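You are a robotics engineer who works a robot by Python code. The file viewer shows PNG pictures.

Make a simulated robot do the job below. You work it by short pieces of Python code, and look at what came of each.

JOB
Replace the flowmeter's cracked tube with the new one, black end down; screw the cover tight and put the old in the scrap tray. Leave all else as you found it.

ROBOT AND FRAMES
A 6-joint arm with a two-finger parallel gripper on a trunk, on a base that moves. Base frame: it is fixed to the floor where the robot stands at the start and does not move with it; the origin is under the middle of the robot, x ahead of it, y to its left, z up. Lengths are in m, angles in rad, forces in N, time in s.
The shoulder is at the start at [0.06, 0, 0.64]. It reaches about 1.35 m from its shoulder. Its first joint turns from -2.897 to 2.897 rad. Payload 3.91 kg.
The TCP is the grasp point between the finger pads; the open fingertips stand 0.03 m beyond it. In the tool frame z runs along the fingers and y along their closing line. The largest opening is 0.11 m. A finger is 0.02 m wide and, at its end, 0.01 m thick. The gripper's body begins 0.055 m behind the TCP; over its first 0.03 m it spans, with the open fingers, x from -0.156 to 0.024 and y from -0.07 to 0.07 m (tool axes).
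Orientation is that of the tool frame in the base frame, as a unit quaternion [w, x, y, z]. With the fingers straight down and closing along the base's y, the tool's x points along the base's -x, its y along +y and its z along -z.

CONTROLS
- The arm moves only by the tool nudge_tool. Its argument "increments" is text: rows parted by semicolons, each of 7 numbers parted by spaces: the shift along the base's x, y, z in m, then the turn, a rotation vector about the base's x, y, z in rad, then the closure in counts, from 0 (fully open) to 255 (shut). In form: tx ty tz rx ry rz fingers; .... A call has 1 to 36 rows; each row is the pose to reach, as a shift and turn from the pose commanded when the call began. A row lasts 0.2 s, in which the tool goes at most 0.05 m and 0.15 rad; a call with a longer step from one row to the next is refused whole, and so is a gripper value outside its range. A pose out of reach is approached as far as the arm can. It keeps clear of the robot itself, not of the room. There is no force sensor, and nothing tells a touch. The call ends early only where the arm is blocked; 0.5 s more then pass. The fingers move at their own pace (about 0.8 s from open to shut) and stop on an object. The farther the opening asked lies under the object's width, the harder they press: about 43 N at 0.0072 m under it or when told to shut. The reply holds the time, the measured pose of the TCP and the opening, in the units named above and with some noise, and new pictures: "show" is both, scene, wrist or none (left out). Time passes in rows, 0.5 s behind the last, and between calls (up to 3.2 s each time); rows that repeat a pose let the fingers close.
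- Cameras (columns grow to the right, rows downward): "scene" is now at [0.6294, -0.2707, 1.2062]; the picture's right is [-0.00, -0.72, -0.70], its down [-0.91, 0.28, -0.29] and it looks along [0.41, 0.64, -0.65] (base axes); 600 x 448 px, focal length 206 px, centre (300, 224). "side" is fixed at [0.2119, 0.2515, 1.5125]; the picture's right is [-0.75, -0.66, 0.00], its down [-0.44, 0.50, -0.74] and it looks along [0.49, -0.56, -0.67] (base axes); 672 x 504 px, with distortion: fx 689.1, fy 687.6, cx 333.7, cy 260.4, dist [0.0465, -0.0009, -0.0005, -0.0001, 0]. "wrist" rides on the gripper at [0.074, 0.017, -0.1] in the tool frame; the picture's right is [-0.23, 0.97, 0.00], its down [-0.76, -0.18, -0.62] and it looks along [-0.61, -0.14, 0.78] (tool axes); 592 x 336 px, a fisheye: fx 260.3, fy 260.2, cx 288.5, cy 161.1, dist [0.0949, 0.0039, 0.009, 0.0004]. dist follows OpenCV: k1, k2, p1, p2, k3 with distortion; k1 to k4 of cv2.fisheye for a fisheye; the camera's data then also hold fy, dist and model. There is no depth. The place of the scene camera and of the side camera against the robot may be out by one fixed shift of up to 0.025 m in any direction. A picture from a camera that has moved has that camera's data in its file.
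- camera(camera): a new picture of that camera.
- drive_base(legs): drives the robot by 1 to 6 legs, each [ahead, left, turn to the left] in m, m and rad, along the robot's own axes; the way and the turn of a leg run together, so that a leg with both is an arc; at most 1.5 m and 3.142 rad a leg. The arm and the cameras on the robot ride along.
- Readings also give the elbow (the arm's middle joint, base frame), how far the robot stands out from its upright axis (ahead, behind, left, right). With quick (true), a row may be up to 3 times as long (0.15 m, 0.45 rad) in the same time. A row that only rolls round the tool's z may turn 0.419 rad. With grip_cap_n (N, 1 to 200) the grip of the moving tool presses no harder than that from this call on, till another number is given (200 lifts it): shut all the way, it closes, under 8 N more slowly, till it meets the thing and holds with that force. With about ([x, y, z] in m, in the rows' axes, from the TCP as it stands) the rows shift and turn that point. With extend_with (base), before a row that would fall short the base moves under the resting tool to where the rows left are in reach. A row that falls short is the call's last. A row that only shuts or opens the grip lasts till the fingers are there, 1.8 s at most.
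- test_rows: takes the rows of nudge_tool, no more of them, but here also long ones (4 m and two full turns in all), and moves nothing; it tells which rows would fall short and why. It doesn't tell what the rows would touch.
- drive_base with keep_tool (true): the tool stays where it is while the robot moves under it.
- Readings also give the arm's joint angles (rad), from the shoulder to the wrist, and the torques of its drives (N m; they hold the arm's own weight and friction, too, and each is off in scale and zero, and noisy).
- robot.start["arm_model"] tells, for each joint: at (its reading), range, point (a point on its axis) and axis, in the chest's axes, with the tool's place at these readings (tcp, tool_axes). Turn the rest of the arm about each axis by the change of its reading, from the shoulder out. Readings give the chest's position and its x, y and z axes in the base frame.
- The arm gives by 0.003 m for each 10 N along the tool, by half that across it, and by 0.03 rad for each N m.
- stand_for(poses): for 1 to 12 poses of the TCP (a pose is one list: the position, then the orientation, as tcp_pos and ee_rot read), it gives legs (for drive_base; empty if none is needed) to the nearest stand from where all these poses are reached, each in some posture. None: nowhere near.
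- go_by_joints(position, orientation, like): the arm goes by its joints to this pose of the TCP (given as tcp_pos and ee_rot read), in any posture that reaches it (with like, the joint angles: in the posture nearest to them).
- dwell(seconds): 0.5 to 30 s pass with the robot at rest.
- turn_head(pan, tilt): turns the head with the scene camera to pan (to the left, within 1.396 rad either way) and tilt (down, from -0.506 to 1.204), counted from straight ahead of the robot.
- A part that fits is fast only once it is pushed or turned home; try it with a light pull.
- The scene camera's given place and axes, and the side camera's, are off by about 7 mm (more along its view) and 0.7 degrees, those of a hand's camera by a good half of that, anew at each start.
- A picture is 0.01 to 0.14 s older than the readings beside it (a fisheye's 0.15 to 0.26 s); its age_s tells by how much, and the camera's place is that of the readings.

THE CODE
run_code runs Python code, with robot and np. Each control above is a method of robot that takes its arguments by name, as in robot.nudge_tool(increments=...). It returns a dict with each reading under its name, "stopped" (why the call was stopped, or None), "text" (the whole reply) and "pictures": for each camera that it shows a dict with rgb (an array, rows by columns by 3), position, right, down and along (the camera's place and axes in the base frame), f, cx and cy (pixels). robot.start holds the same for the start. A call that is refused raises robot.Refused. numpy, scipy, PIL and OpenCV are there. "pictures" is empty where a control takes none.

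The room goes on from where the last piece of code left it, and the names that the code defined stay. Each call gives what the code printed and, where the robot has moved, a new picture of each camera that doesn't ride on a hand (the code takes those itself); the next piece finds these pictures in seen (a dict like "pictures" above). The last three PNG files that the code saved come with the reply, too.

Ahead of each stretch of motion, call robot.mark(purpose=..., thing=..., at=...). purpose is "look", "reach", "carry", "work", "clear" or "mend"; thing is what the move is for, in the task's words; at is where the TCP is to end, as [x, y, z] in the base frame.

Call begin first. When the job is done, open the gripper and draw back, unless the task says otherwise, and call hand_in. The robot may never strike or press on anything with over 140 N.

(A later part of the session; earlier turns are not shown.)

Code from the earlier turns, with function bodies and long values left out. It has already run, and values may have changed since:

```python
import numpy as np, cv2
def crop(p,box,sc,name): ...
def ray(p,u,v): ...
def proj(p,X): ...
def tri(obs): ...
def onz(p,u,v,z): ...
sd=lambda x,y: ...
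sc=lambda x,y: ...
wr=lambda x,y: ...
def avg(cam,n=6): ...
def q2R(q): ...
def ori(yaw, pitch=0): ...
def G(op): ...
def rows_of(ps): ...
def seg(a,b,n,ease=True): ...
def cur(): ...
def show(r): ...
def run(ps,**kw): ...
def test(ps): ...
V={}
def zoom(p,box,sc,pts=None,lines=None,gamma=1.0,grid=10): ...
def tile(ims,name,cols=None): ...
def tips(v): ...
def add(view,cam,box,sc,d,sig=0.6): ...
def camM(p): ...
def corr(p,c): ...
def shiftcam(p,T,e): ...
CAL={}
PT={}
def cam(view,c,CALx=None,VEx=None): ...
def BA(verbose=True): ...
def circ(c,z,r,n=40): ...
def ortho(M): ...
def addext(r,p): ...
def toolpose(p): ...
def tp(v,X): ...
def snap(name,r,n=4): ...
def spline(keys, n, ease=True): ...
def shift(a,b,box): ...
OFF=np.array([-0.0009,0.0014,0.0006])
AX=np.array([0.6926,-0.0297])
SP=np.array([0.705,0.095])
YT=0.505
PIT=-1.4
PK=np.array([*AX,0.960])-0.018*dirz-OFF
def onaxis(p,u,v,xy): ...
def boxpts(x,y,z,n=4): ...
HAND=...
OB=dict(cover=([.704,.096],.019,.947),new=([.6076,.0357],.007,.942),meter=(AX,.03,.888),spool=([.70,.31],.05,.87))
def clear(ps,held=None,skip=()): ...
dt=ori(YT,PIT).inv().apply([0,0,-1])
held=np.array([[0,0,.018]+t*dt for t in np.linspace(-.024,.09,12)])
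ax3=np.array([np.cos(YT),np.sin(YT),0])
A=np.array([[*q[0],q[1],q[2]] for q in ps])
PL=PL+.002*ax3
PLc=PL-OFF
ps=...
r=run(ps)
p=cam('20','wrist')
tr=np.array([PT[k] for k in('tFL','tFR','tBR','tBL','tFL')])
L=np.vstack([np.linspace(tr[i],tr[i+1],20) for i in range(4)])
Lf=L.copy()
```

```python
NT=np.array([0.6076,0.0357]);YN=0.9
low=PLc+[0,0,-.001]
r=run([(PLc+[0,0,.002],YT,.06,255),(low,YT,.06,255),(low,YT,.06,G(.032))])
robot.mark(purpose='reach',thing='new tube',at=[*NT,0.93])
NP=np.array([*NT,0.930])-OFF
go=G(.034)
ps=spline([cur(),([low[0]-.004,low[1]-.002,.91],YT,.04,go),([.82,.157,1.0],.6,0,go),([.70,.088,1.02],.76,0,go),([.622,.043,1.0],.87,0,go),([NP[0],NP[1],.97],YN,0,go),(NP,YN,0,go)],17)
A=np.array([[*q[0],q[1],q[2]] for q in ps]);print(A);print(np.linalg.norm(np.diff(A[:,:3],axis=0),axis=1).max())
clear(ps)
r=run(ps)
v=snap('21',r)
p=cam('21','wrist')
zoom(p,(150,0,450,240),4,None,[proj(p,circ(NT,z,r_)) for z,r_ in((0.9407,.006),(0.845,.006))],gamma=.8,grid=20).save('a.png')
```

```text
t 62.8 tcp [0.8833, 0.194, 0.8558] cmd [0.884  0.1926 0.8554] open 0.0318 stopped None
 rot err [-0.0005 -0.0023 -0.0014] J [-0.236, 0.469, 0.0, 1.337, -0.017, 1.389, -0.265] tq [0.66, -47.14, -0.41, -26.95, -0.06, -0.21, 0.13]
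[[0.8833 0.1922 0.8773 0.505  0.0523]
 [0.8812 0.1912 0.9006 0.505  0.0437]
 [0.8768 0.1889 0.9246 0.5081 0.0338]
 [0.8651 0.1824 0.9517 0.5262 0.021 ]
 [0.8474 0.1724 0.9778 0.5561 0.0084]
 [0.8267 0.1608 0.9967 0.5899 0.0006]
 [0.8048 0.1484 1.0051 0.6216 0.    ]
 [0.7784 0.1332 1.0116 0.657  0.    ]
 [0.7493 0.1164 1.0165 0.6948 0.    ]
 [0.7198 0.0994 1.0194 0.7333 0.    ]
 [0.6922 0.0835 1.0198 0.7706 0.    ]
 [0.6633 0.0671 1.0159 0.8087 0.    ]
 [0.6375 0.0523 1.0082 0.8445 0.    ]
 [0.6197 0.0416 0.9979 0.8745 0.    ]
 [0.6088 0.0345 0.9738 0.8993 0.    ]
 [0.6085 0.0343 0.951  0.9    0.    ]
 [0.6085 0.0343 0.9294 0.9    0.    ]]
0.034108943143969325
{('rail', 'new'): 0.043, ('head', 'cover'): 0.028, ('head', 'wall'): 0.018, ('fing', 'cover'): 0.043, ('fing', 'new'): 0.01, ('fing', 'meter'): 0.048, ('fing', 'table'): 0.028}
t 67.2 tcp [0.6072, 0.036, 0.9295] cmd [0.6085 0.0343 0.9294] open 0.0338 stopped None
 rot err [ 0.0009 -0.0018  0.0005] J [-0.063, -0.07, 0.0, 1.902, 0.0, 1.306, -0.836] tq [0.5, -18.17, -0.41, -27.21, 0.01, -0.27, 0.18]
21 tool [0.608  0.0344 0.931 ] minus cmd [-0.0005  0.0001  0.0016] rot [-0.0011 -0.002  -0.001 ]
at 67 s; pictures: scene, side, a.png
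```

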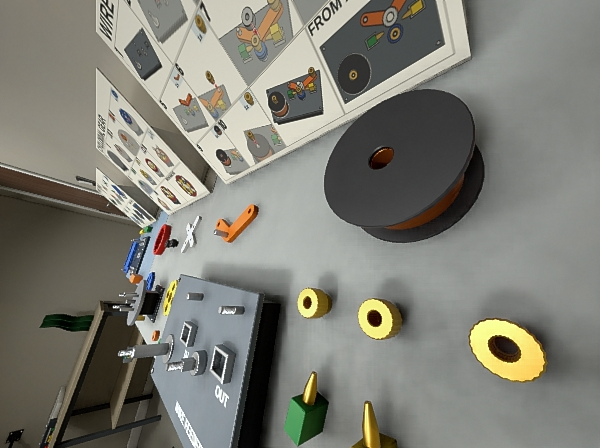

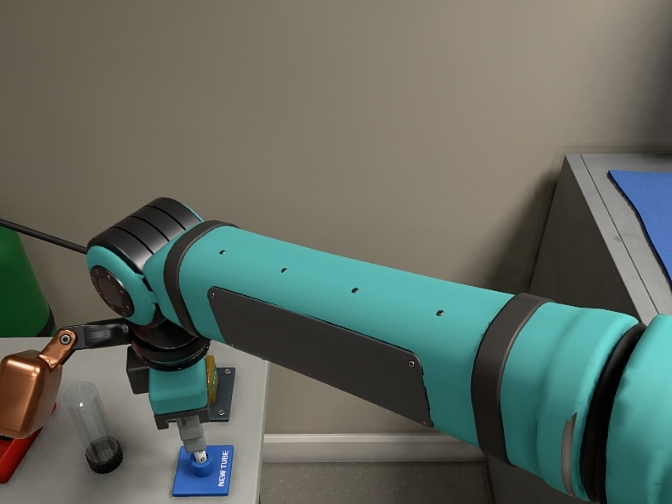

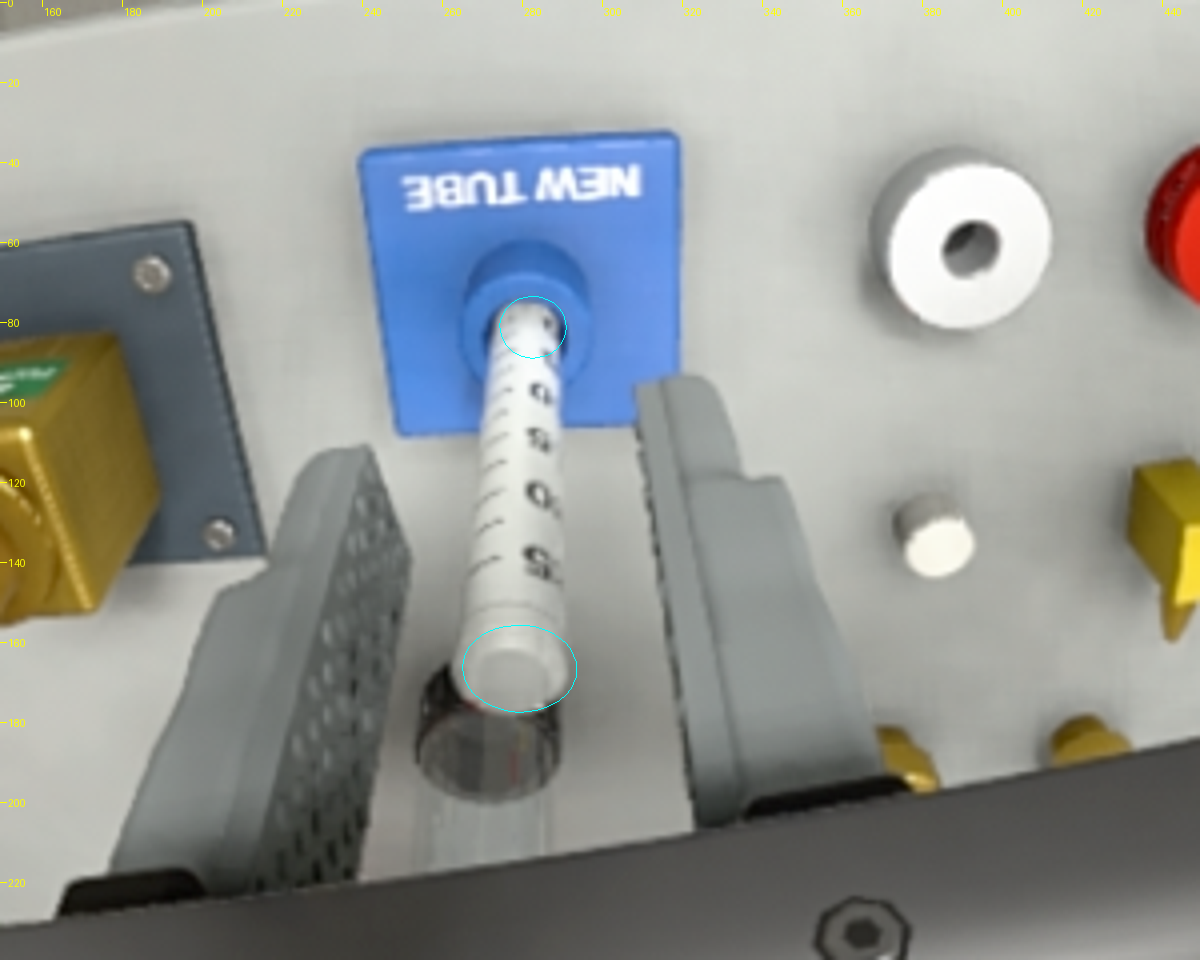

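```python
r=run([(NP,YN,0,255)],grip_cap_n=25)
v=snap('22',r)
SC=np.array([*AX,0.996])-OFF
robot.mark(purpose='carry',thing='new tube (to the flowmeter socket)',at=[*AX,0.973])
ps=[(NP+[0,0,dz],YN,0,255) for dz in(.006,.02,.042)]
ps+=spline([ps[-1],(NP+[.01,-.008,.072],YN,0,255),([.66,-.005,1.012],YN,0,255),(SC+[-.004,.003,.011],YN,0,255),(SC,YN,0,255)],7)
print(np.array([q[0] for q in ps]))
r=run(ps)
v=snap('23',r,8)
p=cam('23','wrist')
zoom(p,(220,20,340,140),9,None,[proj(p,circ(AX,z,r_)) for z,r_ in((0.888,.0125),)],gamma=.8,grid=10).save('a.png')
zoom(v['side'],(160,300,230,390),11,gamma=.8).save('b.png')
```

```text
t 68.8 tcp [0.6079, 0.0367, 0.9305] cmd [0.6085 0.0343 0.9294] open 0.011 stopped None
 rot err [0.     0.     0.0005] J [-0.066, -0.068, 0.0, 1.901, -0.002, 1.307, -0.834] tq [1.03, -18.59, -0.58, -26.32, 0.09, -0.18, 0.05]
22 tool [0.6081 0.0363 0.9305] minus cmd [-0.0004  0.002   0.0011] rot [-0.0019 -0.0007  0.001 ]
[[ 0.6085  0.0343  0.9354]
 [ 0.6085  0.0343  0.9494]
 [ 0.6085  0.0343  0.9714]
 [ 0.6121  0.0313  0.9894]
 [ 0.6197  0.0254  1.0023]
 [ 0.6348  0.014   1.0085]
 [ 0.6545 -0.0008  1.0118]
 [ 0.6727 -0.015   1.0111]
 [ 0.6877 -0.0267  1.0074]
 [ 0.6935 -0.0311  0.9954]]
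t 71.2 tcp [0.6936, -0.0294, 0.9963] cmd [ 0.6935 -0.0311  0.9954] open 0.011 stopped None
 rot err [0.     0.     0.0005] J [0.047, 0.059, 0.0, 1.641, 0.0, 1.44, -0.948] tq [1.12, -26.69, -0.6, -27.44, -0.05, -0.17, 0.09]
23 tool [ 0.693  -0.029   0.9961] minus cmd [-0.0005  0.0021  0.0007] rot [0.0004 0.0012 0.0014]
at 71 s; pictures: scene, side, a.png, b.png
```

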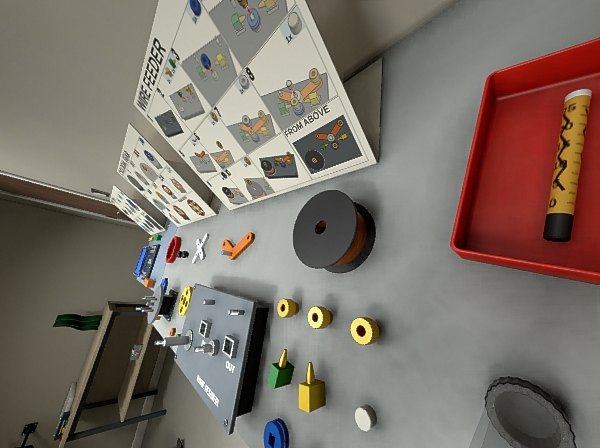

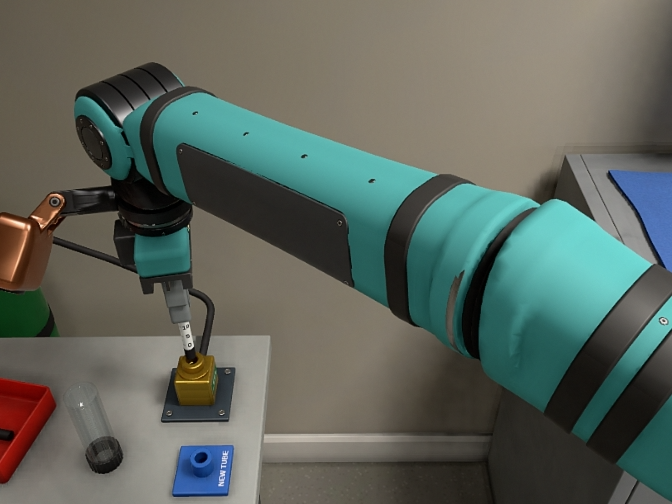

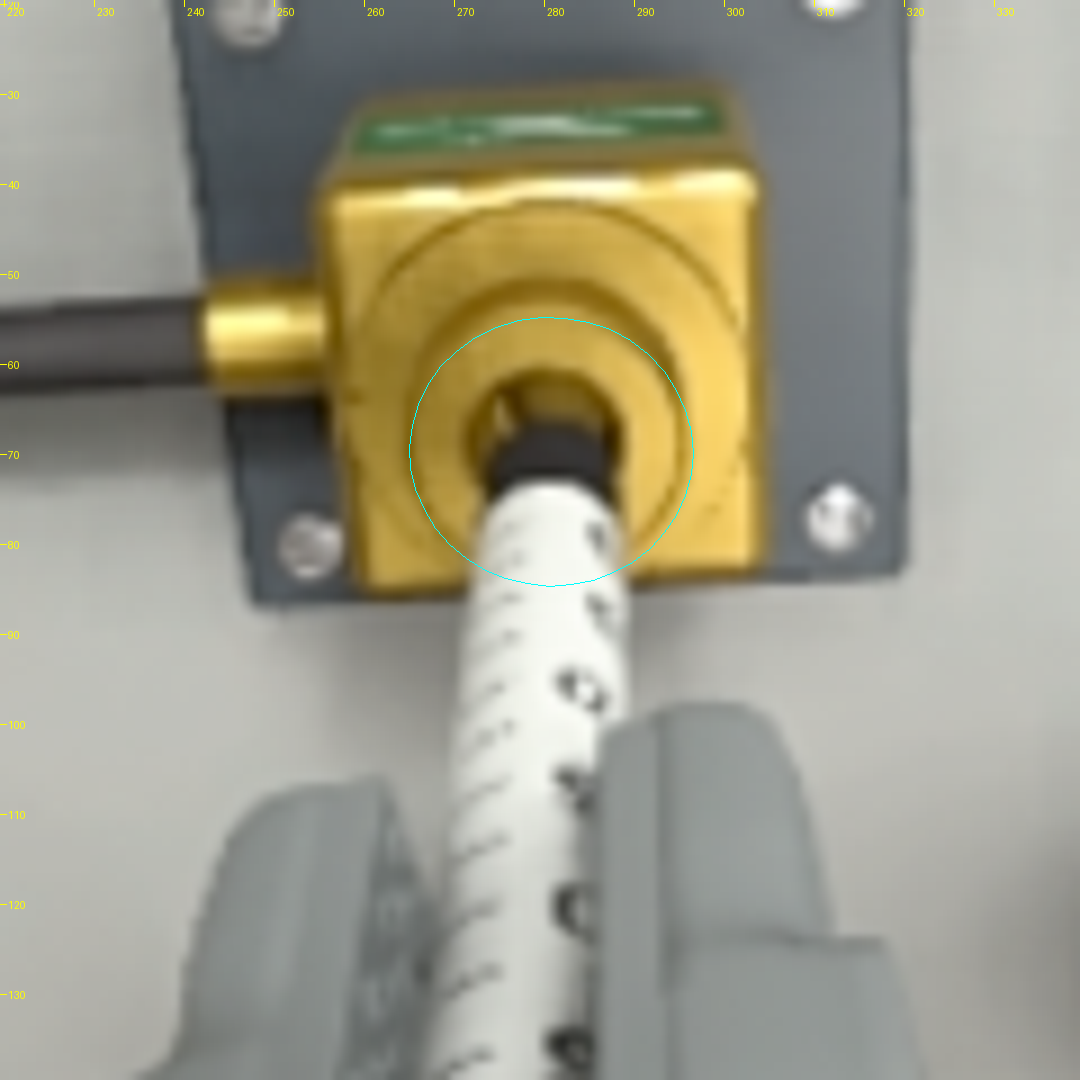

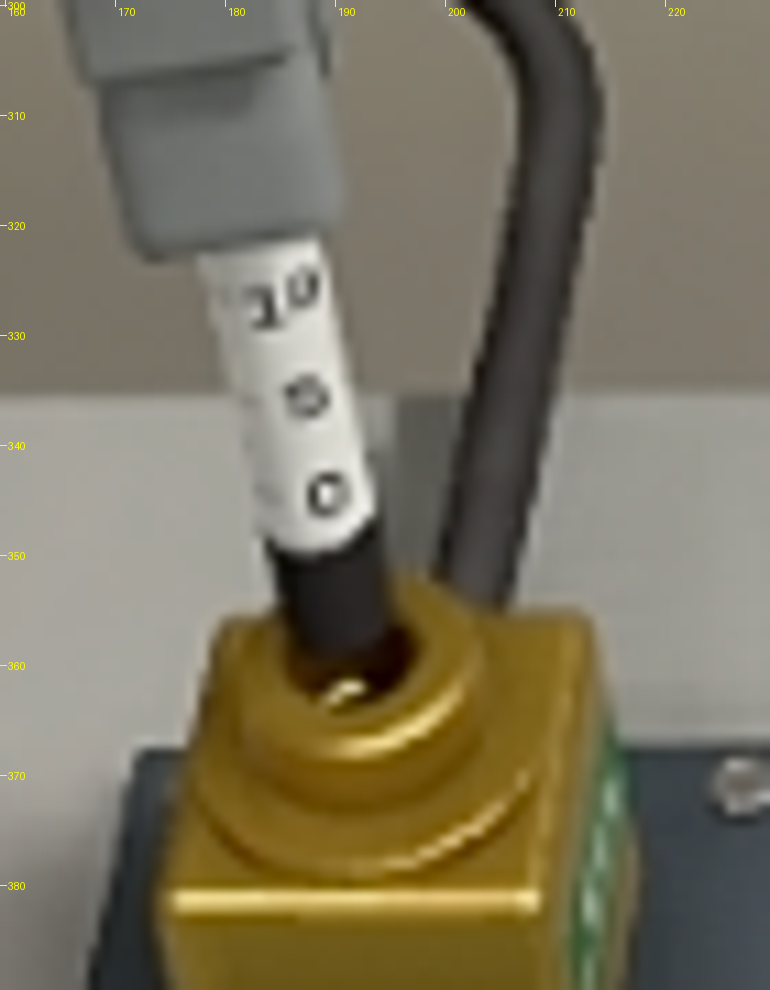

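```python
robot.mark(purpose='work',thing='new tube (press home)',at=[*AX,0.973])
xy=SC[:2]+[0.0,-0.0008]
r=run([([*xy,z],YN,0,255) for z in(.9925,.988,.983,.978,.9735,.970)])
v=snap('24',r,8)
tile([zoom(V[n]['wrist'],(230,30,330,200),6,gamma=.8) for n in('22','23','24')],'a.png')
tile([zoom(V[n]['side'],(160,300,230,390),9,gamma=.8) for n in('17','24')],'b.png')
```

```text
t 72.7 tcp [0.6922, -0.0301, 0.9754] cmd [ 0.6935 -0.0319  0.97  ] open 0.011 stopped None
 rot err [ 0.0009 -0.0018  0.0005] J [0.049, 0.061, 0.0, 1.679, -0.002, 1.398, -0.948] tq [0.85, -20.5, -0.83, -22.04, 0.04, -0.15, 0.1]
24 tool [ 0.693  -0.0294  0.9755] minus cmd [-0.0005  0.0025  0.0055] rot [-0.0006 -0.0024  0.    ]
at 73 s; pictures: scene, side, a.png, b.png
```

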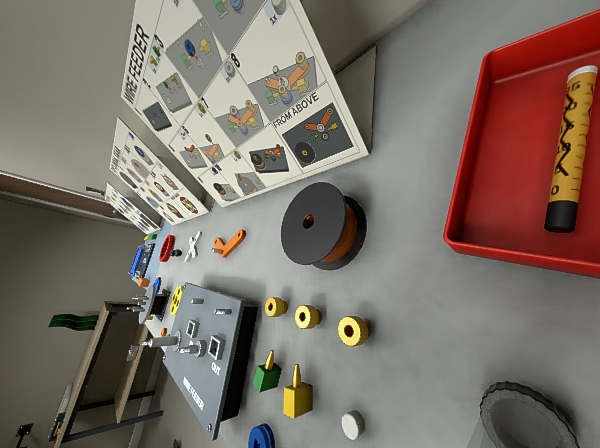

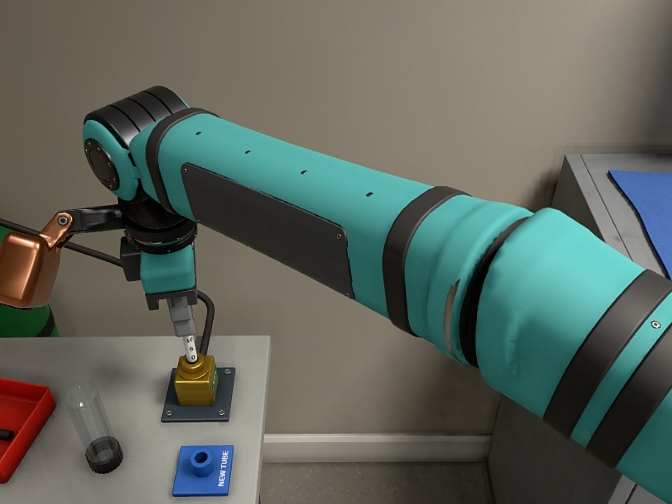

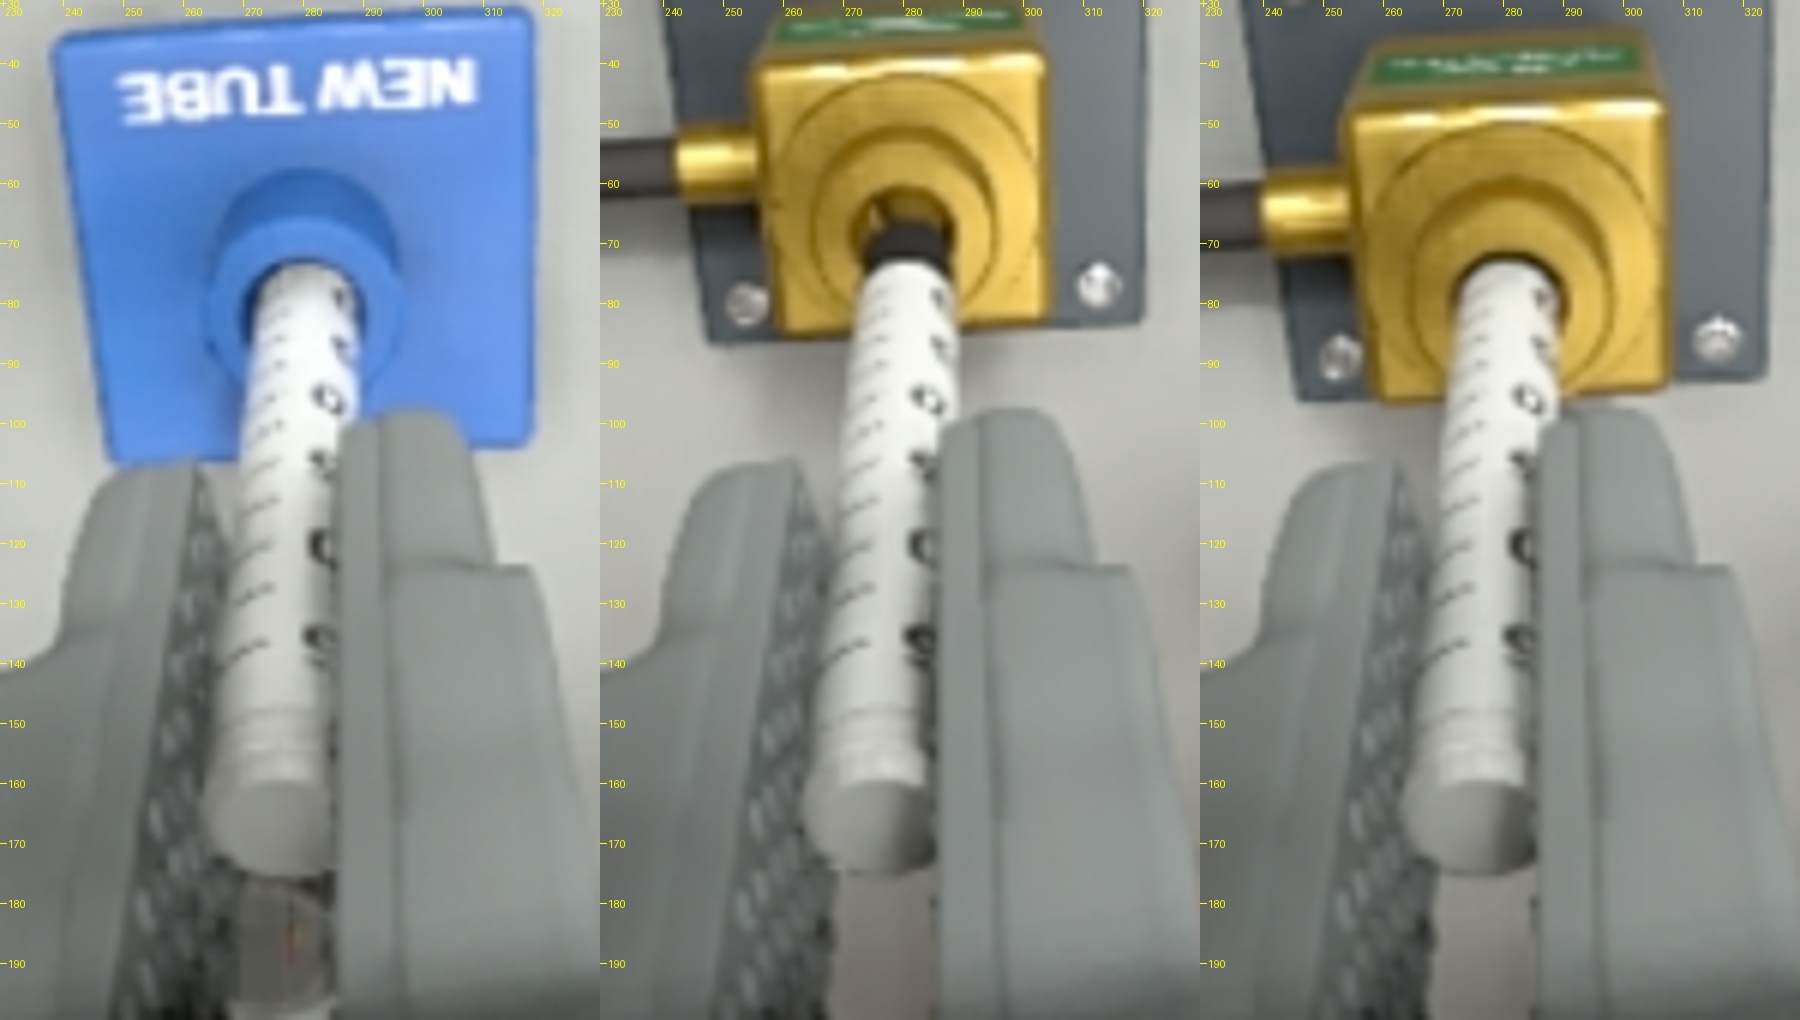

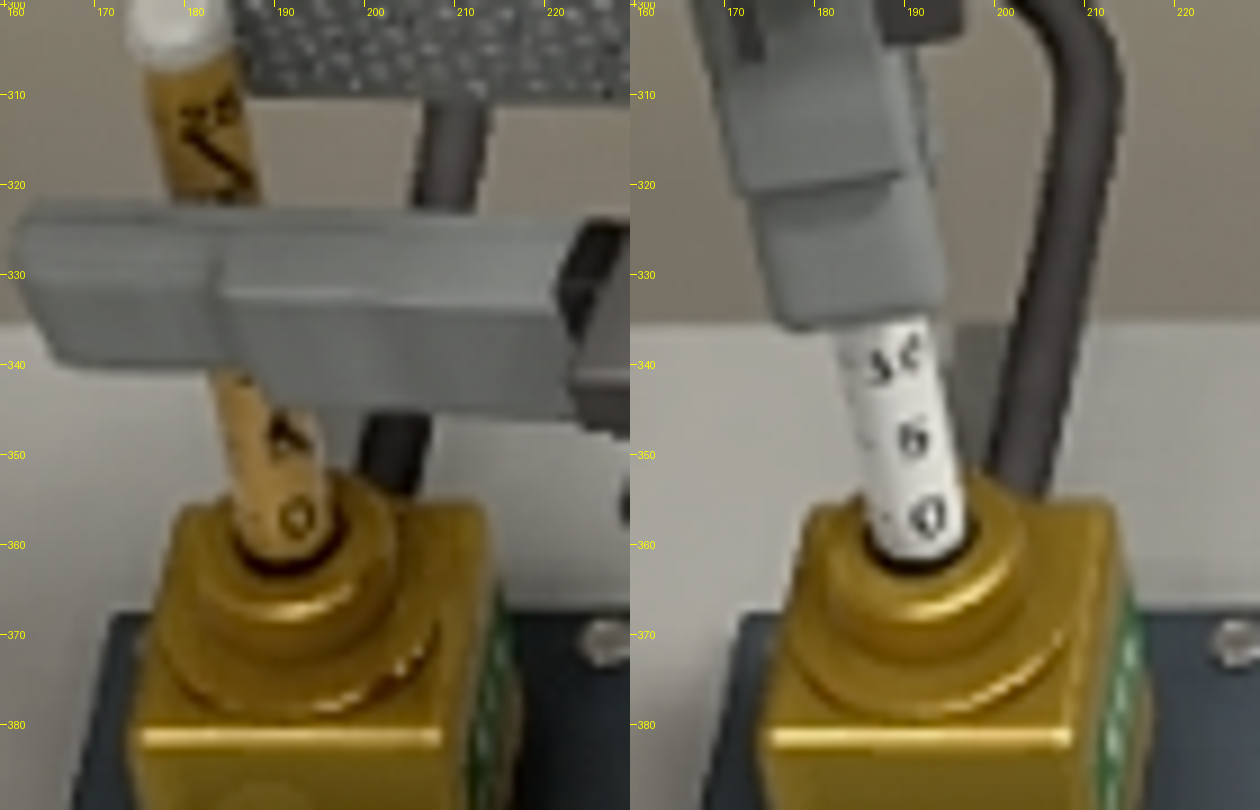

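```python
robot.mark(purpose='work',thing='new tube (light pull to check the seat)',at=[*AX,0.977])
r=run([([*xy,z],YN,0,255) for z in(.9745,.9768)])
v=snap('25',r,8)
tile([zoom(V[n]['side'],(170,325,215,380),12,gamma=.8) for n in('17','24','25')],'b.png')
print(shift(V['24']['side'],V['25']['side'],(184,336,195,358)),shift(V['24']['side'],V['25']['side'],(80,90,190,200)),shift(V['24']['wrist'],V['25']['wrist'],(245,30,315,68)))
```

```text
t 73.6 tcp [0.6935, -0.0306, 0.9772] cmd [ 0.6935 -0.0319  0.9768] open 0.011 stopped None
 rot err [-0.0009  0.0018  0.0005] J [0.049, 0.061, 0.0, 1.672, 0.0, 1.405, -0.949] tq [0.96, -26.19, -0.61, -27.93, 0.03, -0.23, 0.1]
25 tool [ 0.6935 -0.0308  0.9778] minus cmd [-0.      0.0011  0.001 ] rot [-0.0001  0.0005  0.0003]
(array([-0.6153, -1.4869]), 0.935) (array([-1.1439, -3.2177]), 0.998) (array([ 0.1085, -0.96  ]), 0.991)
at 74 s; pictures: scene, side, b.png
```

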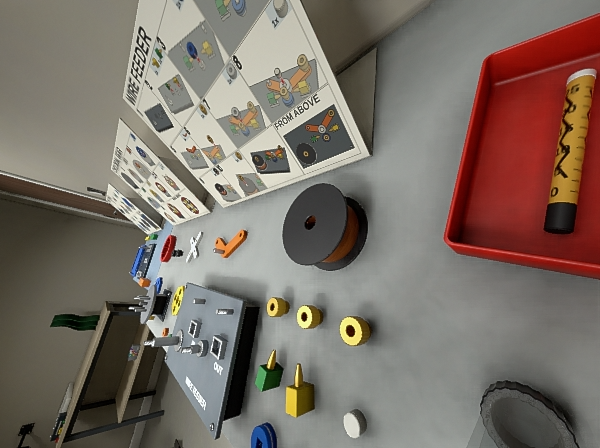

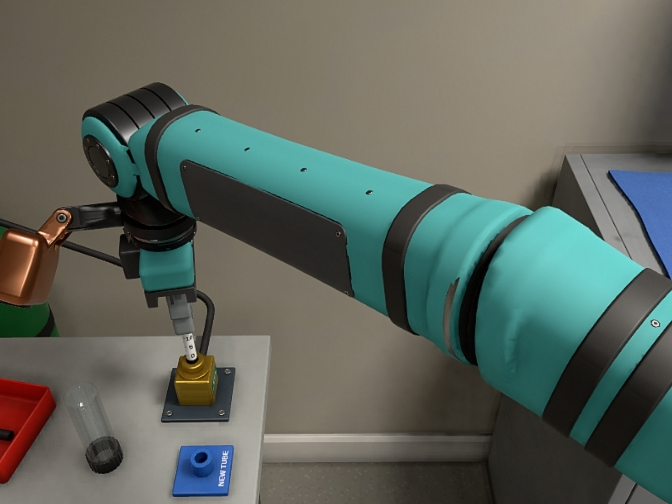

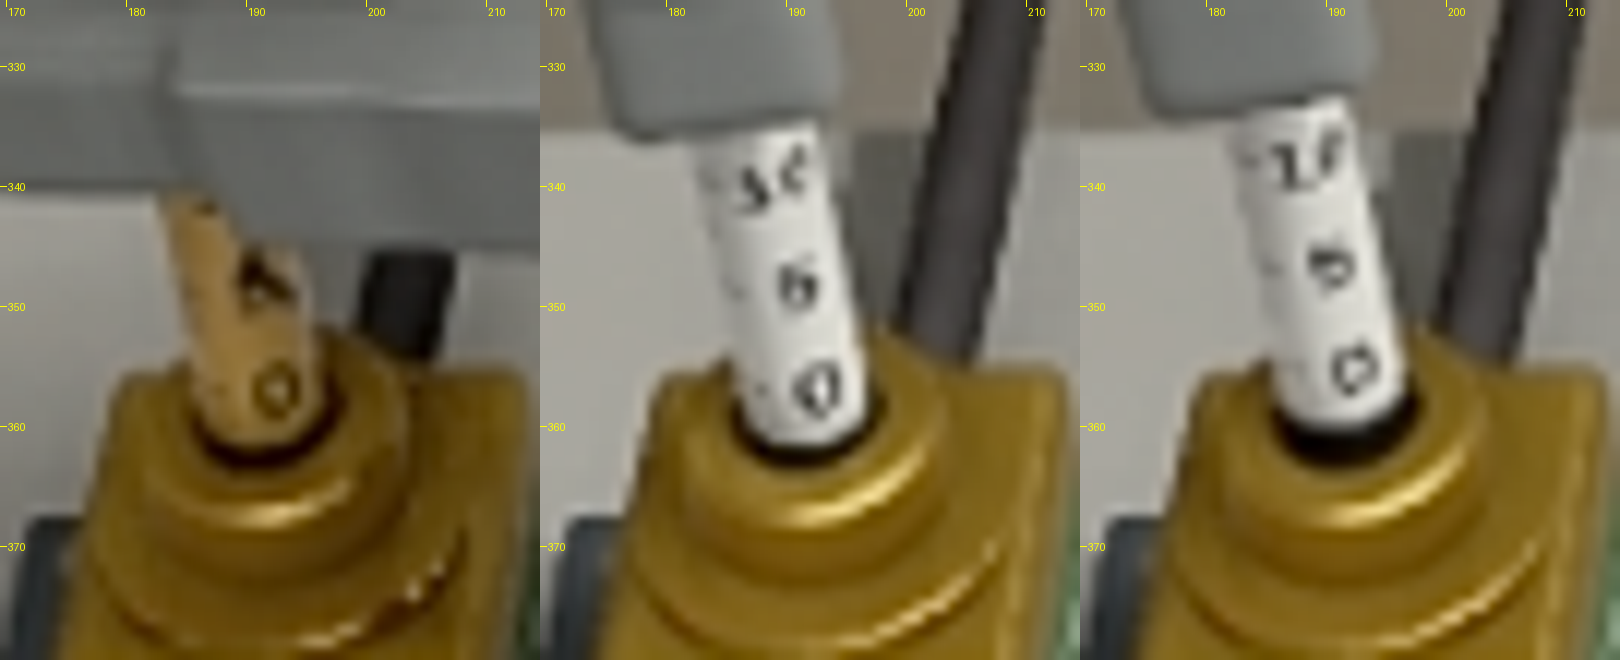

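```python
robot.mark(purpose='work',thing='new tube (press home)',at=[*AX,0.975])
r=run([([*xy,z],YN,0,255) for z in(.985,.995,.995,.988,.981,.975,.969,.964,.963)],grip_cap_n=36)
v=snap('26',r,8)
robot.mark(purpose='work',thing='new tube (light pull to check the seat)',at=[*AX,0.977])
print(shift(V['24']['side'],V['26']['side'],(184,336,195,358)),shift(V['24']['wrist'],V['26']['wrist'],(268,100,285,175)))
r=run([([*xy,z],YN,0,255) for z in(.970,.9745,.976)])
v=snap('27',r,8)
tile([zoom(V[n]['side'],(170,325,215,380),12,gamma=.8) for n in('24','26','27')],'b.png')
print(shift(V['24']['side'],V['27']['side'],(184,336,195,358)),shift(V['24']['wrist'],V['27']['wrist'],(268,100,285,175)))
```

```text
t 75.6 tcp [0.692, -0.0316, 0.9745] cmd [ 0.6935 -0.0319  0.963 ] open 0.0108 stopped None
 rot err [0.     0.     0.0005] J [0.049, 0.065, 0.0, 1.677, 0.0, 1.398, -0.948] tq [0.99, -10.59, -0.61, -9.87, 0.1, -0.41, 0.07]
26 tool [ 0.6918 -0.0296  0.9741] minus cmd [-0.0017  0.0023  0.0111] rot [ 0.0001 -0.0017  0.0015]
(array([-0.2015,  0.2663]), 0.98) (array([-0.0533,  0.0207]), 0.995)
t 76.5 tcp [0.6936, -0.0314, 0.9764] cmd [ 0.6935 -0.0319  0.976 ] open 0.0108 stopped None
 rot err [0.     0.     0.0005] J [0.049, 0.063, 0.0, 1.674, 0.002, 1.403, -0.949] tq [0.99, -26.68, -0.54, -27.78, -0.14, -0.24, 0.11]
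27 tool [ 0.6924 -0.0305  0.9761] minus cmd [-0.0011  0.0014  0.0001] rot [0.0013 0.0011 0.    ]
(array([-0.4194, -0.7216]), 0.959) (array([-0.075 ,  0.0652]), 0.995)
at 77 s; pictures: scene, side, b.png
```

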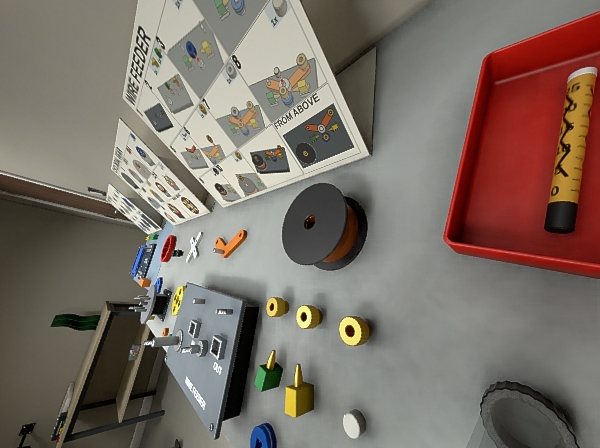

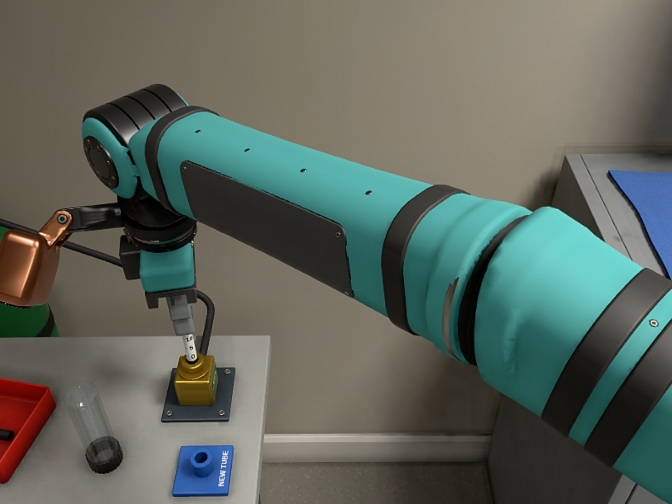

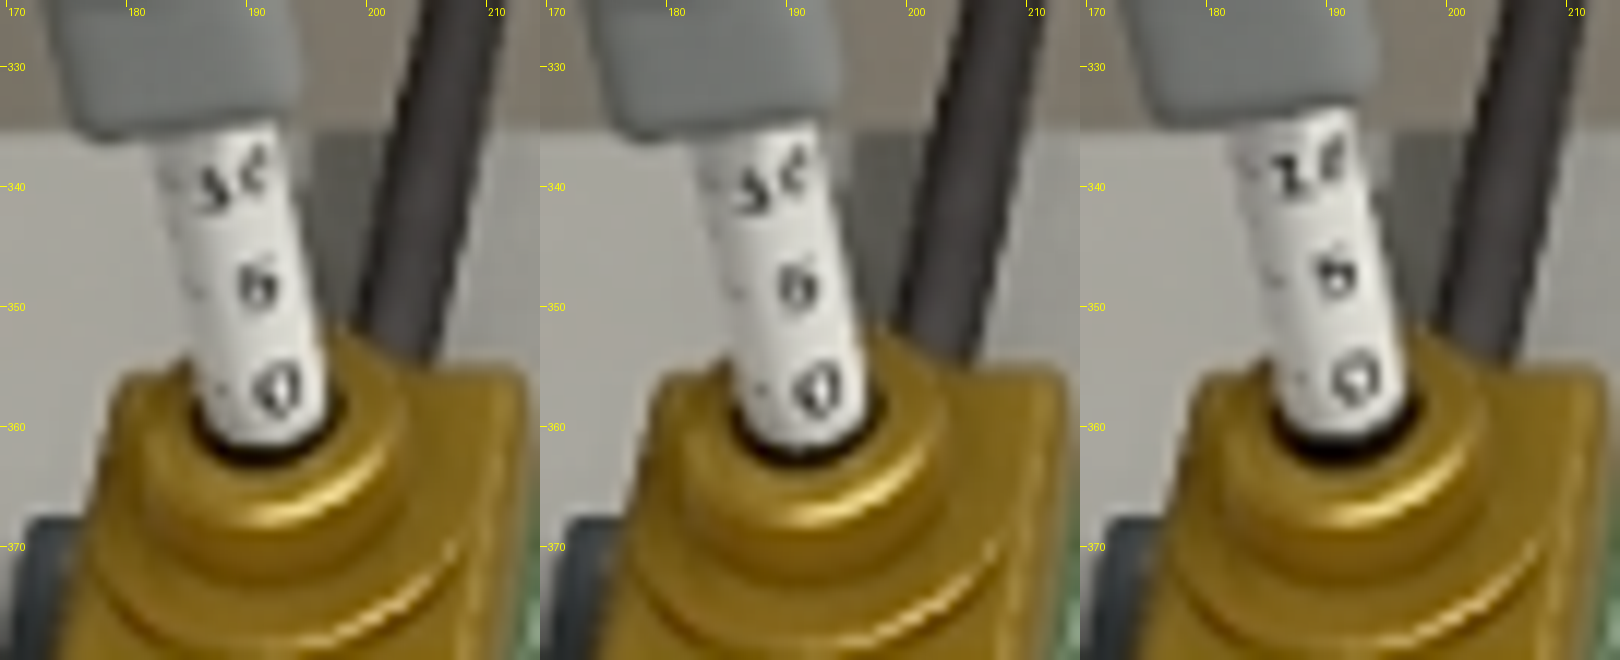

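```python
robot.mark(purpose='work',thing='new tube (seat)',at=[*AX,0.975])
r=run([([*xy,.9715],YN,0,255),([*xy,.9715],YN,0,255),([*xy,.974],YN,0,G(.036))])
OB['new']=(AX,.007,.985)
YC=2.0;go=G(.054)
CP=np.array([*SP,0.9075])
robot.mark(purpose='reach',thing='flowmeter cover',at=[*SP,0.908])
ps=spline([cur(),([*xy,1.022],YN+.08,0,G(.04)),([.697,.01,1.04],1.3,0,G(.05)),([.704,.08,1.015],1.72,0,go),([*SP,.98],1.92,0,go),(CP,YC,0,go)],15)
A=np.array([[*q[0],q[1],q[2]] for q in ps]);print(A);print(np.abs(np.diff(A,axis=0)).max(0))
clear(ps)
r=run(ps,grip_cap_n=200)
v=snap('28',r,6)
tile([zoom(V[n]['wrist'],(200,20,370,230),4,gamma=.8,grid=20) for n in('16','28')],'a.png')
```

```text
t 77.7 tcp [0.6937, -0.0313, 0.9746] cmd [ 0.6935 -0.0319  0.974 ] open 0.0358 stopped None
 rot err [0.0009 0.0027 0.0005] J [0.049, 0.063, 0.0, 1.676, 0.0, 1.403, -0.949] tq [0.99, -25.92, -0.6, -27.67, -0.02, -0.11, 0.09]
[[ 0.6935 -0.0319  0.9998  0.9287  0.    ]
 [ 0.6935 -0.0319  1.0204  0.972   0.    ]
 [ 0.6938 -0.0283  1.0288  1.037   0.    ]
 [ 0.6948 -0.0164  1.0353  1.129   0.    ]
 [ 0.6961  0.0001  1.0392  1.2349  0.    ]
 [ 0.6975  0.0158  1.0397  1.3375  0.    ]
 [ 0.6994  0.0339  1.0365  1.4388  0.    ]
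 [ 0.7014  0.0532  1.0303  1.5409  0.    ]
 [ 0.7031  0.0703  1.0221  1.6422  0.    ]
 [ 0.7042  0.0822  1.0127  1.7424  0.    ]
 [ 0.7048  0.0914  0.9975  1.8508  0.    ]
 [ 0.705   0.095   0.9783  1.9239  0.    ]
 [ 0.705   0.095   0.9562  1.9646  0.    ]
 [ 0.705   0.095   0.9318  1.9912  0.    ]
 [ 0.705   0.095   0.9075  2.      0.    ]]
[0.002  0.0193 0.0244 0.1084 0.    ]
{('rail', 'cover'): 0.016, ('wcam', 'new'): 0.018, ('fing', 'cover'): 0.008, ('fing', 'new'): 0.011}
t 81.5 tcp [0.7051, 0.0973, 0.9084] cmd [0.705  0.095  0.9075] open 0.0537 stopped None
 rot err [ 0.0006 -0.0028 -0.0017] J [-0.15, 0.106, 0.0, 1.745, 0.0, 1.283, -1.848] tq [1.24, -27.66, -0.47, -26.72, 0.09, -0.05, 0.07]
28 tool [0.7049 0.0964 0.9082] minus cmd [-0.0001  0.0014  0.0007] rot [ 0.0009 -0.0036 -0.0037]
at 81 s; pictures: scene, side, a.png
```

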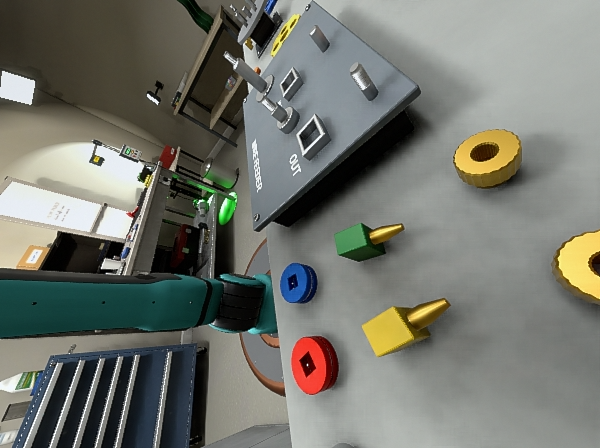

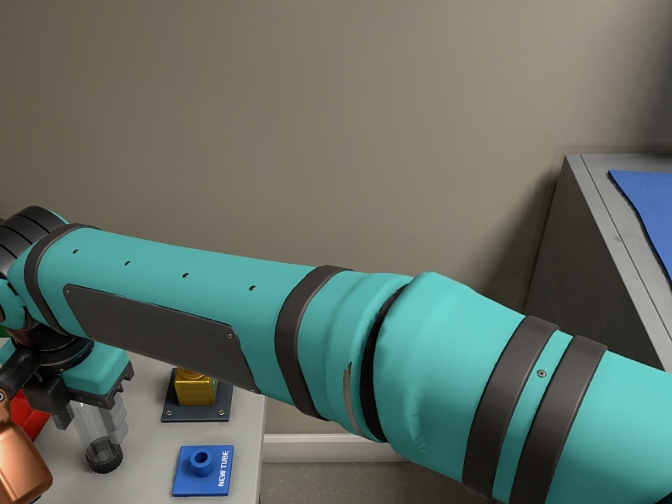

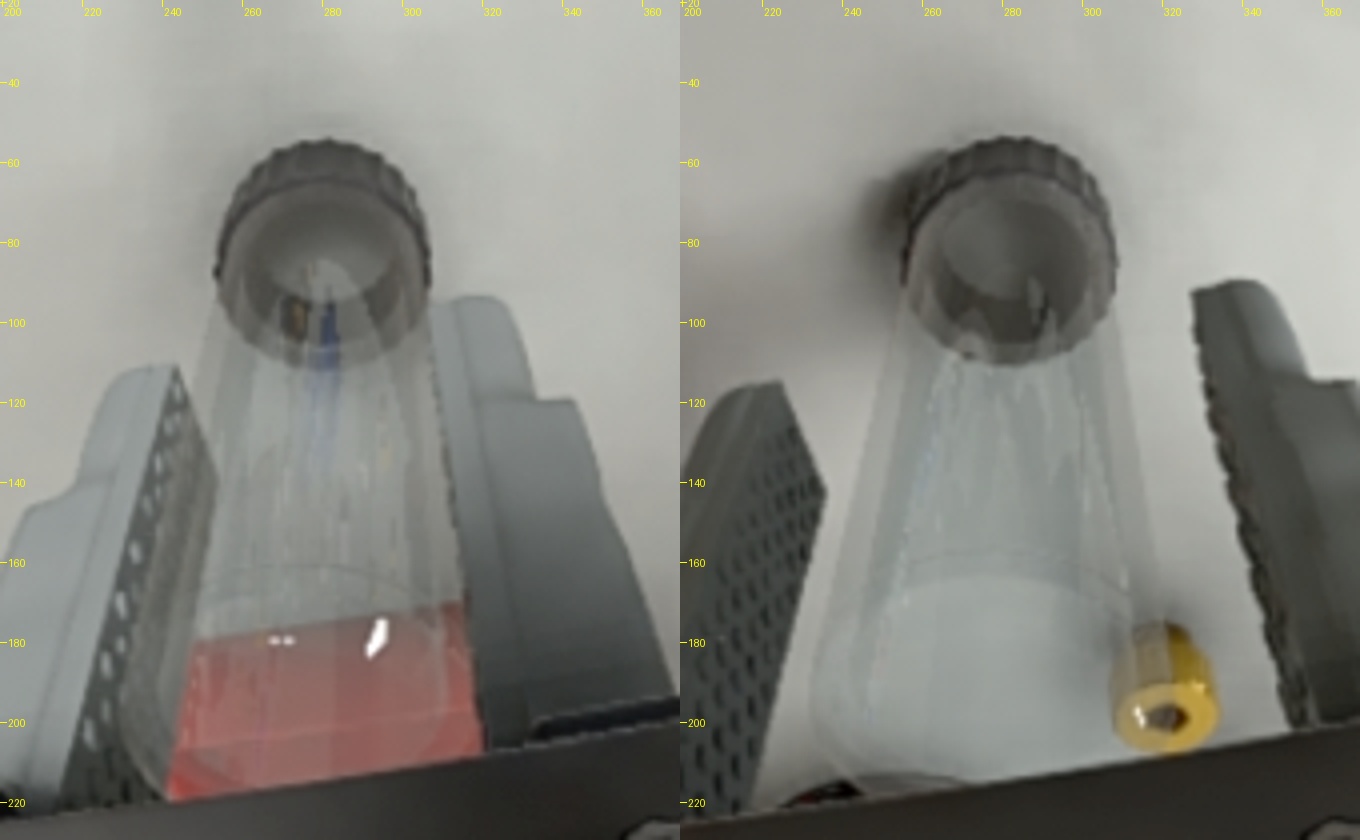

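```python
g=G(.022)
ty=ori(YC).apply([0,1,0]);CP2=CP+ty*.0008
r=run([(CP2,YC,0,G(.045)),(CP2,YC,0,g)])
v=snap('29',r)
XC=np.array([0.6937,-0.0313])
robot.mark(purpose='carry',thing='flowmeter cover (over the new tube)',at=[*AX,0.97])
ps=spline([cur(),([*CP2[:2],.94],YC+.03,0,g),([.703,.08,1.03],2.25,0,g),([.698,.025,1.09],2.6,0,g),([XC[0],XC[1]+.008,1.094],2.82,0,g),([*XC,1.085],2.85,0,g)],13)
A=np.array([[*q[0],q[1],q[2]] for q in ps]);print(A)
OB.pop('cover')
clear(ps,np.vstack([circ([0,0],z,.019,12) for z in(0.03,.06,.09)]))
r=run(ps)
v=snap('30',r,6)
p=cam('30','wrist')
tile([zoom(p,(200,0,370,170),5,None,[proj(p,circ(AX,.9836,.006))],gamma=.8,grid=20),zoom(v['side'],(140,240,240,400),6,None,[proj(cam('30','side'),circ(AX,z,r_)) for z,r_ in((.9836,.006),(1.0857-.0895,.0185))],gamma=.8)],'a.png')
```

```text
t 82.2 tcp [0.7032, 0.0968, 0.9087] cmd [0.7043 0.0947 0.9075] open 0.0317 stopped None
 rot err [ 0.0006 -0.0028 -0.0017] J [-0.15, 0.105, 0.0, 1.749, 0.002, 1.283, -1.848] tq [0.97, -28.43, -0.23, -26.72, 0.01, 0.15, 0.12]
29 tool [0.7038 0.0974 0.9086] minus cmd [-0.0005  0.0027  0.0011] rot [ 0.0021 -0.0014 -0.0015]
[[ 0.7043  0.0947  0.9258  2.0141  0.    ]
 [ 0.7043  0.0945  0.947   2.0397  0.    ]
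 [ 0.7041  0.0925  0.9719  2.0852  0.    ]
 [ 0.7037  0.0882  0.9985  2.1496  0.    ]
 [ 0.7032  0.0822  1.023   2.2244  0.    ]
 [ 0.7025  0.0744  1.0433  2.3027  0.    ]
 [ 0.7014  0.0618  1.0629  2.3908  0.    ]
 [ 0.6999  0.0463  1.0791  2.4831  0.    ]
 [ 0.6985  0.0301  1.0887  2.5727  0.    ]
 [ 0.6968  0.0139  1.0916  2.6565  0.    ]
 [ 0.6949 -0.0033  1.0932  2.736   0.    ]
 [ 0.6938 -0.0189  1.094   2.8024  0.    ]
 [ 0.6937 -0.0313  1.085   2.85    0.    ]]
{('wcam', 'new'): 0.031, ('held', 'new'): 0.016, ('held', 'table'): 0.017}
t 85.4 tcp [0.6934, -0.0297, 1.0866] cmd [ 0.6937 -0.0313  1.085 ] open 0.0317 stopped None
 rot err [-0.0003 -0.002   0.0004] J [0.047, 0.066, 0.0, 1.47, -0.002, 1.602, -2.897] tq [1.21, -25.77, -0.67, -26.85, -0.09, 0.17, 0.1]
30 tool [ 0.6945 -0.0308  1.0859] minus cmd [0.0008 0.0005 0.0009] rot [ 0.0007 -0.0005  0.0014]
at 85 s; pictures: scene, side, a.png
```

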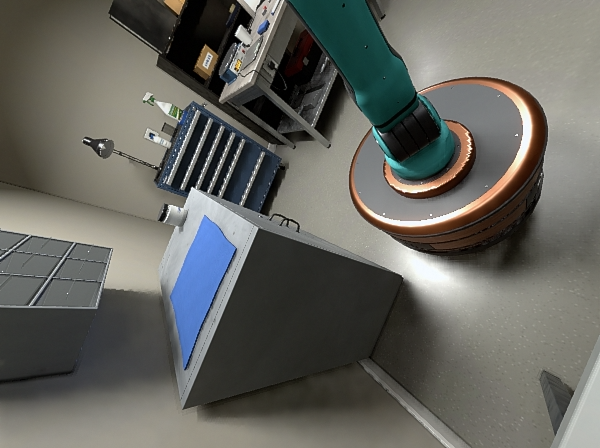

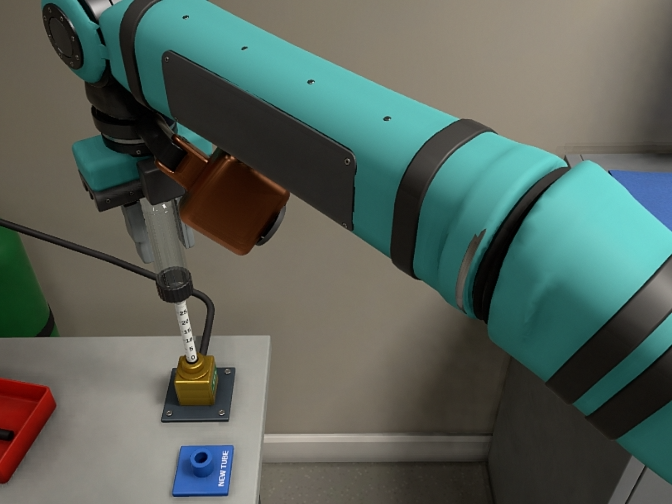

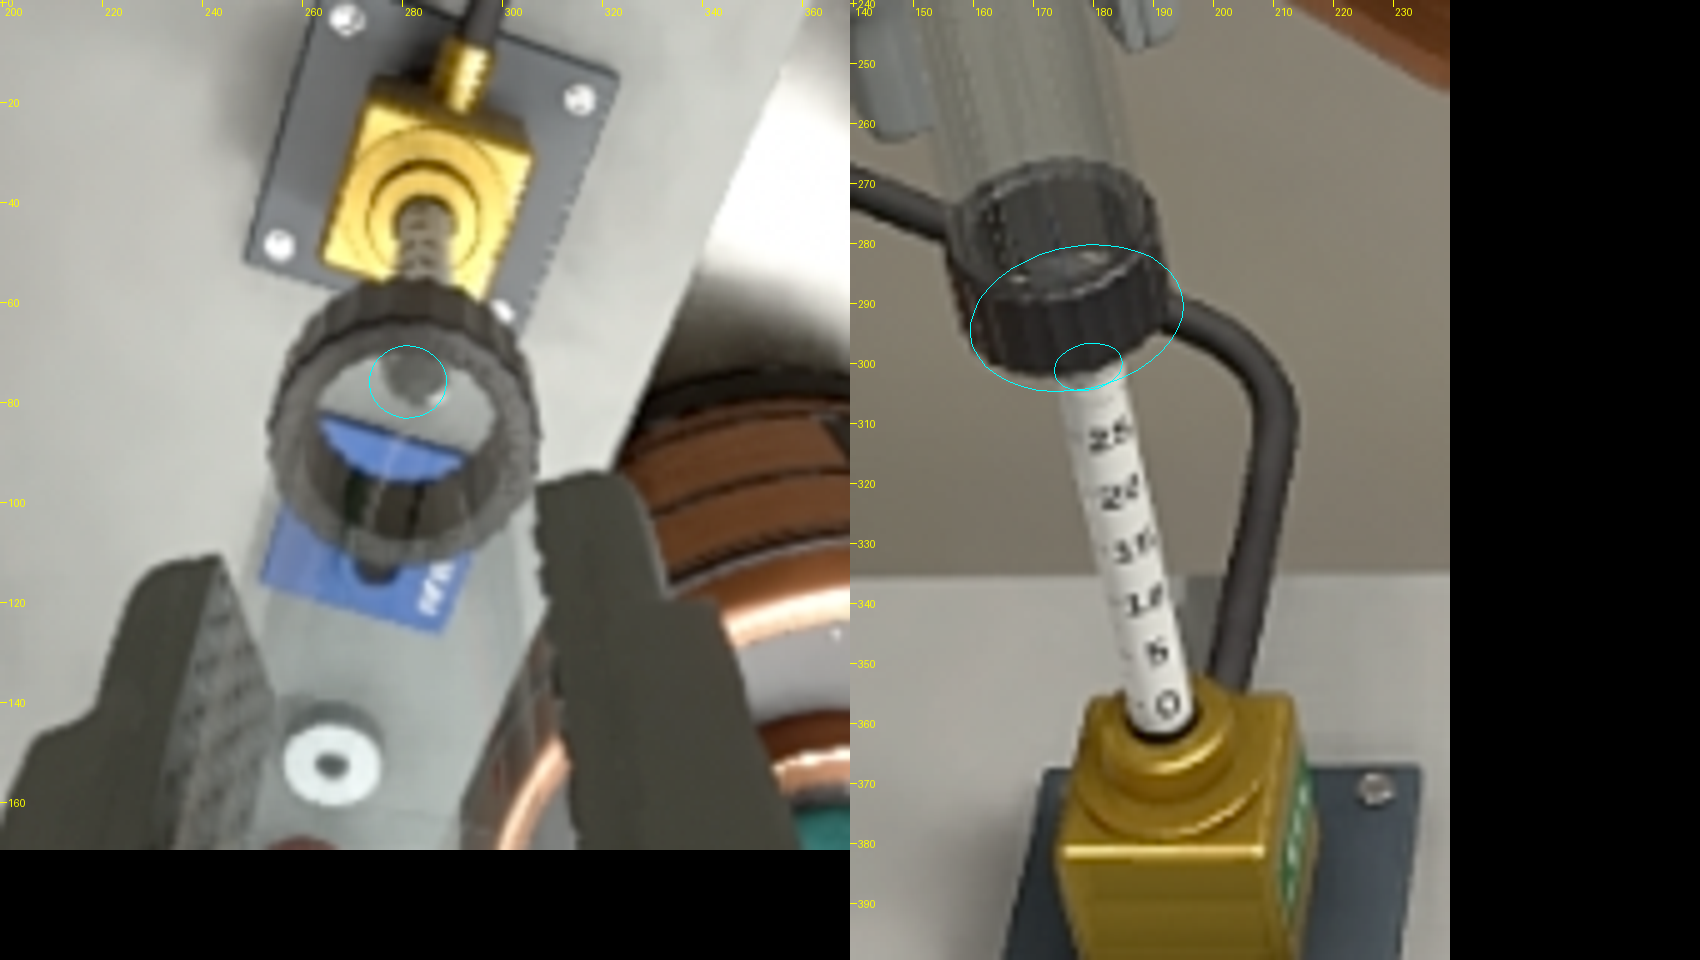

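```python
def toolcam(n):
    p=corr(V[n]['wrist'],CAL['wrist']);T,R=toolpose(V[n]['wrist']);q=dict(p)
    q['position']=R.inv().apply(p['position']-T)
    for k in('right','down','along'): q[k]=R.inv().apply(p[k])
    return q
ims=[]
for n in('12','14','15','28','29','30'):
    q=toolcam(n);ims.append(zoom(q,(240,40,320,125),7,None,[proj(q,circ([0,0],z,r_)) for z,r_ in((.0895,.0185),(.0725,.0185))],gamma=.7))
tile(ims,'a.png',3)
ims=[]
for n in('12','15','29','30'):
    q=toolcam(n);ims.append(zoom(q,(220,140,330,225),7,None,[proj(q,circ([0,0],z,r_)) for z,r_ in((-.028,.016),)],gamma=1.3))
tile(ims,'b.png',2)
ims=[]
for n in('12','30'):
    p=cam('0','side');T=V[n]['cmd'][0]+OFF
    if n=='12': T[2]=.9704
    c0=proj(p,T+[0,0,-.06]).astype(int)
    ims.append(zoom(V[n]['side'],(c0[0]-45,c0[1]-50,c0[0]+45,c0[1]+45),8,proj(p,[T+ori(2.85).apply([x,y,.03]) for x in(-.01,.01) for y in(-.017,.017)]),[proj(p,circ(T,T[2]-z,r_)) for z,r_ in((.0895,.0185),(.0725,.0185))],gamma=.7))
tile(ims,'c.png')
```

```text
at 85 s; pictures: a.png, b.png, c.png
```

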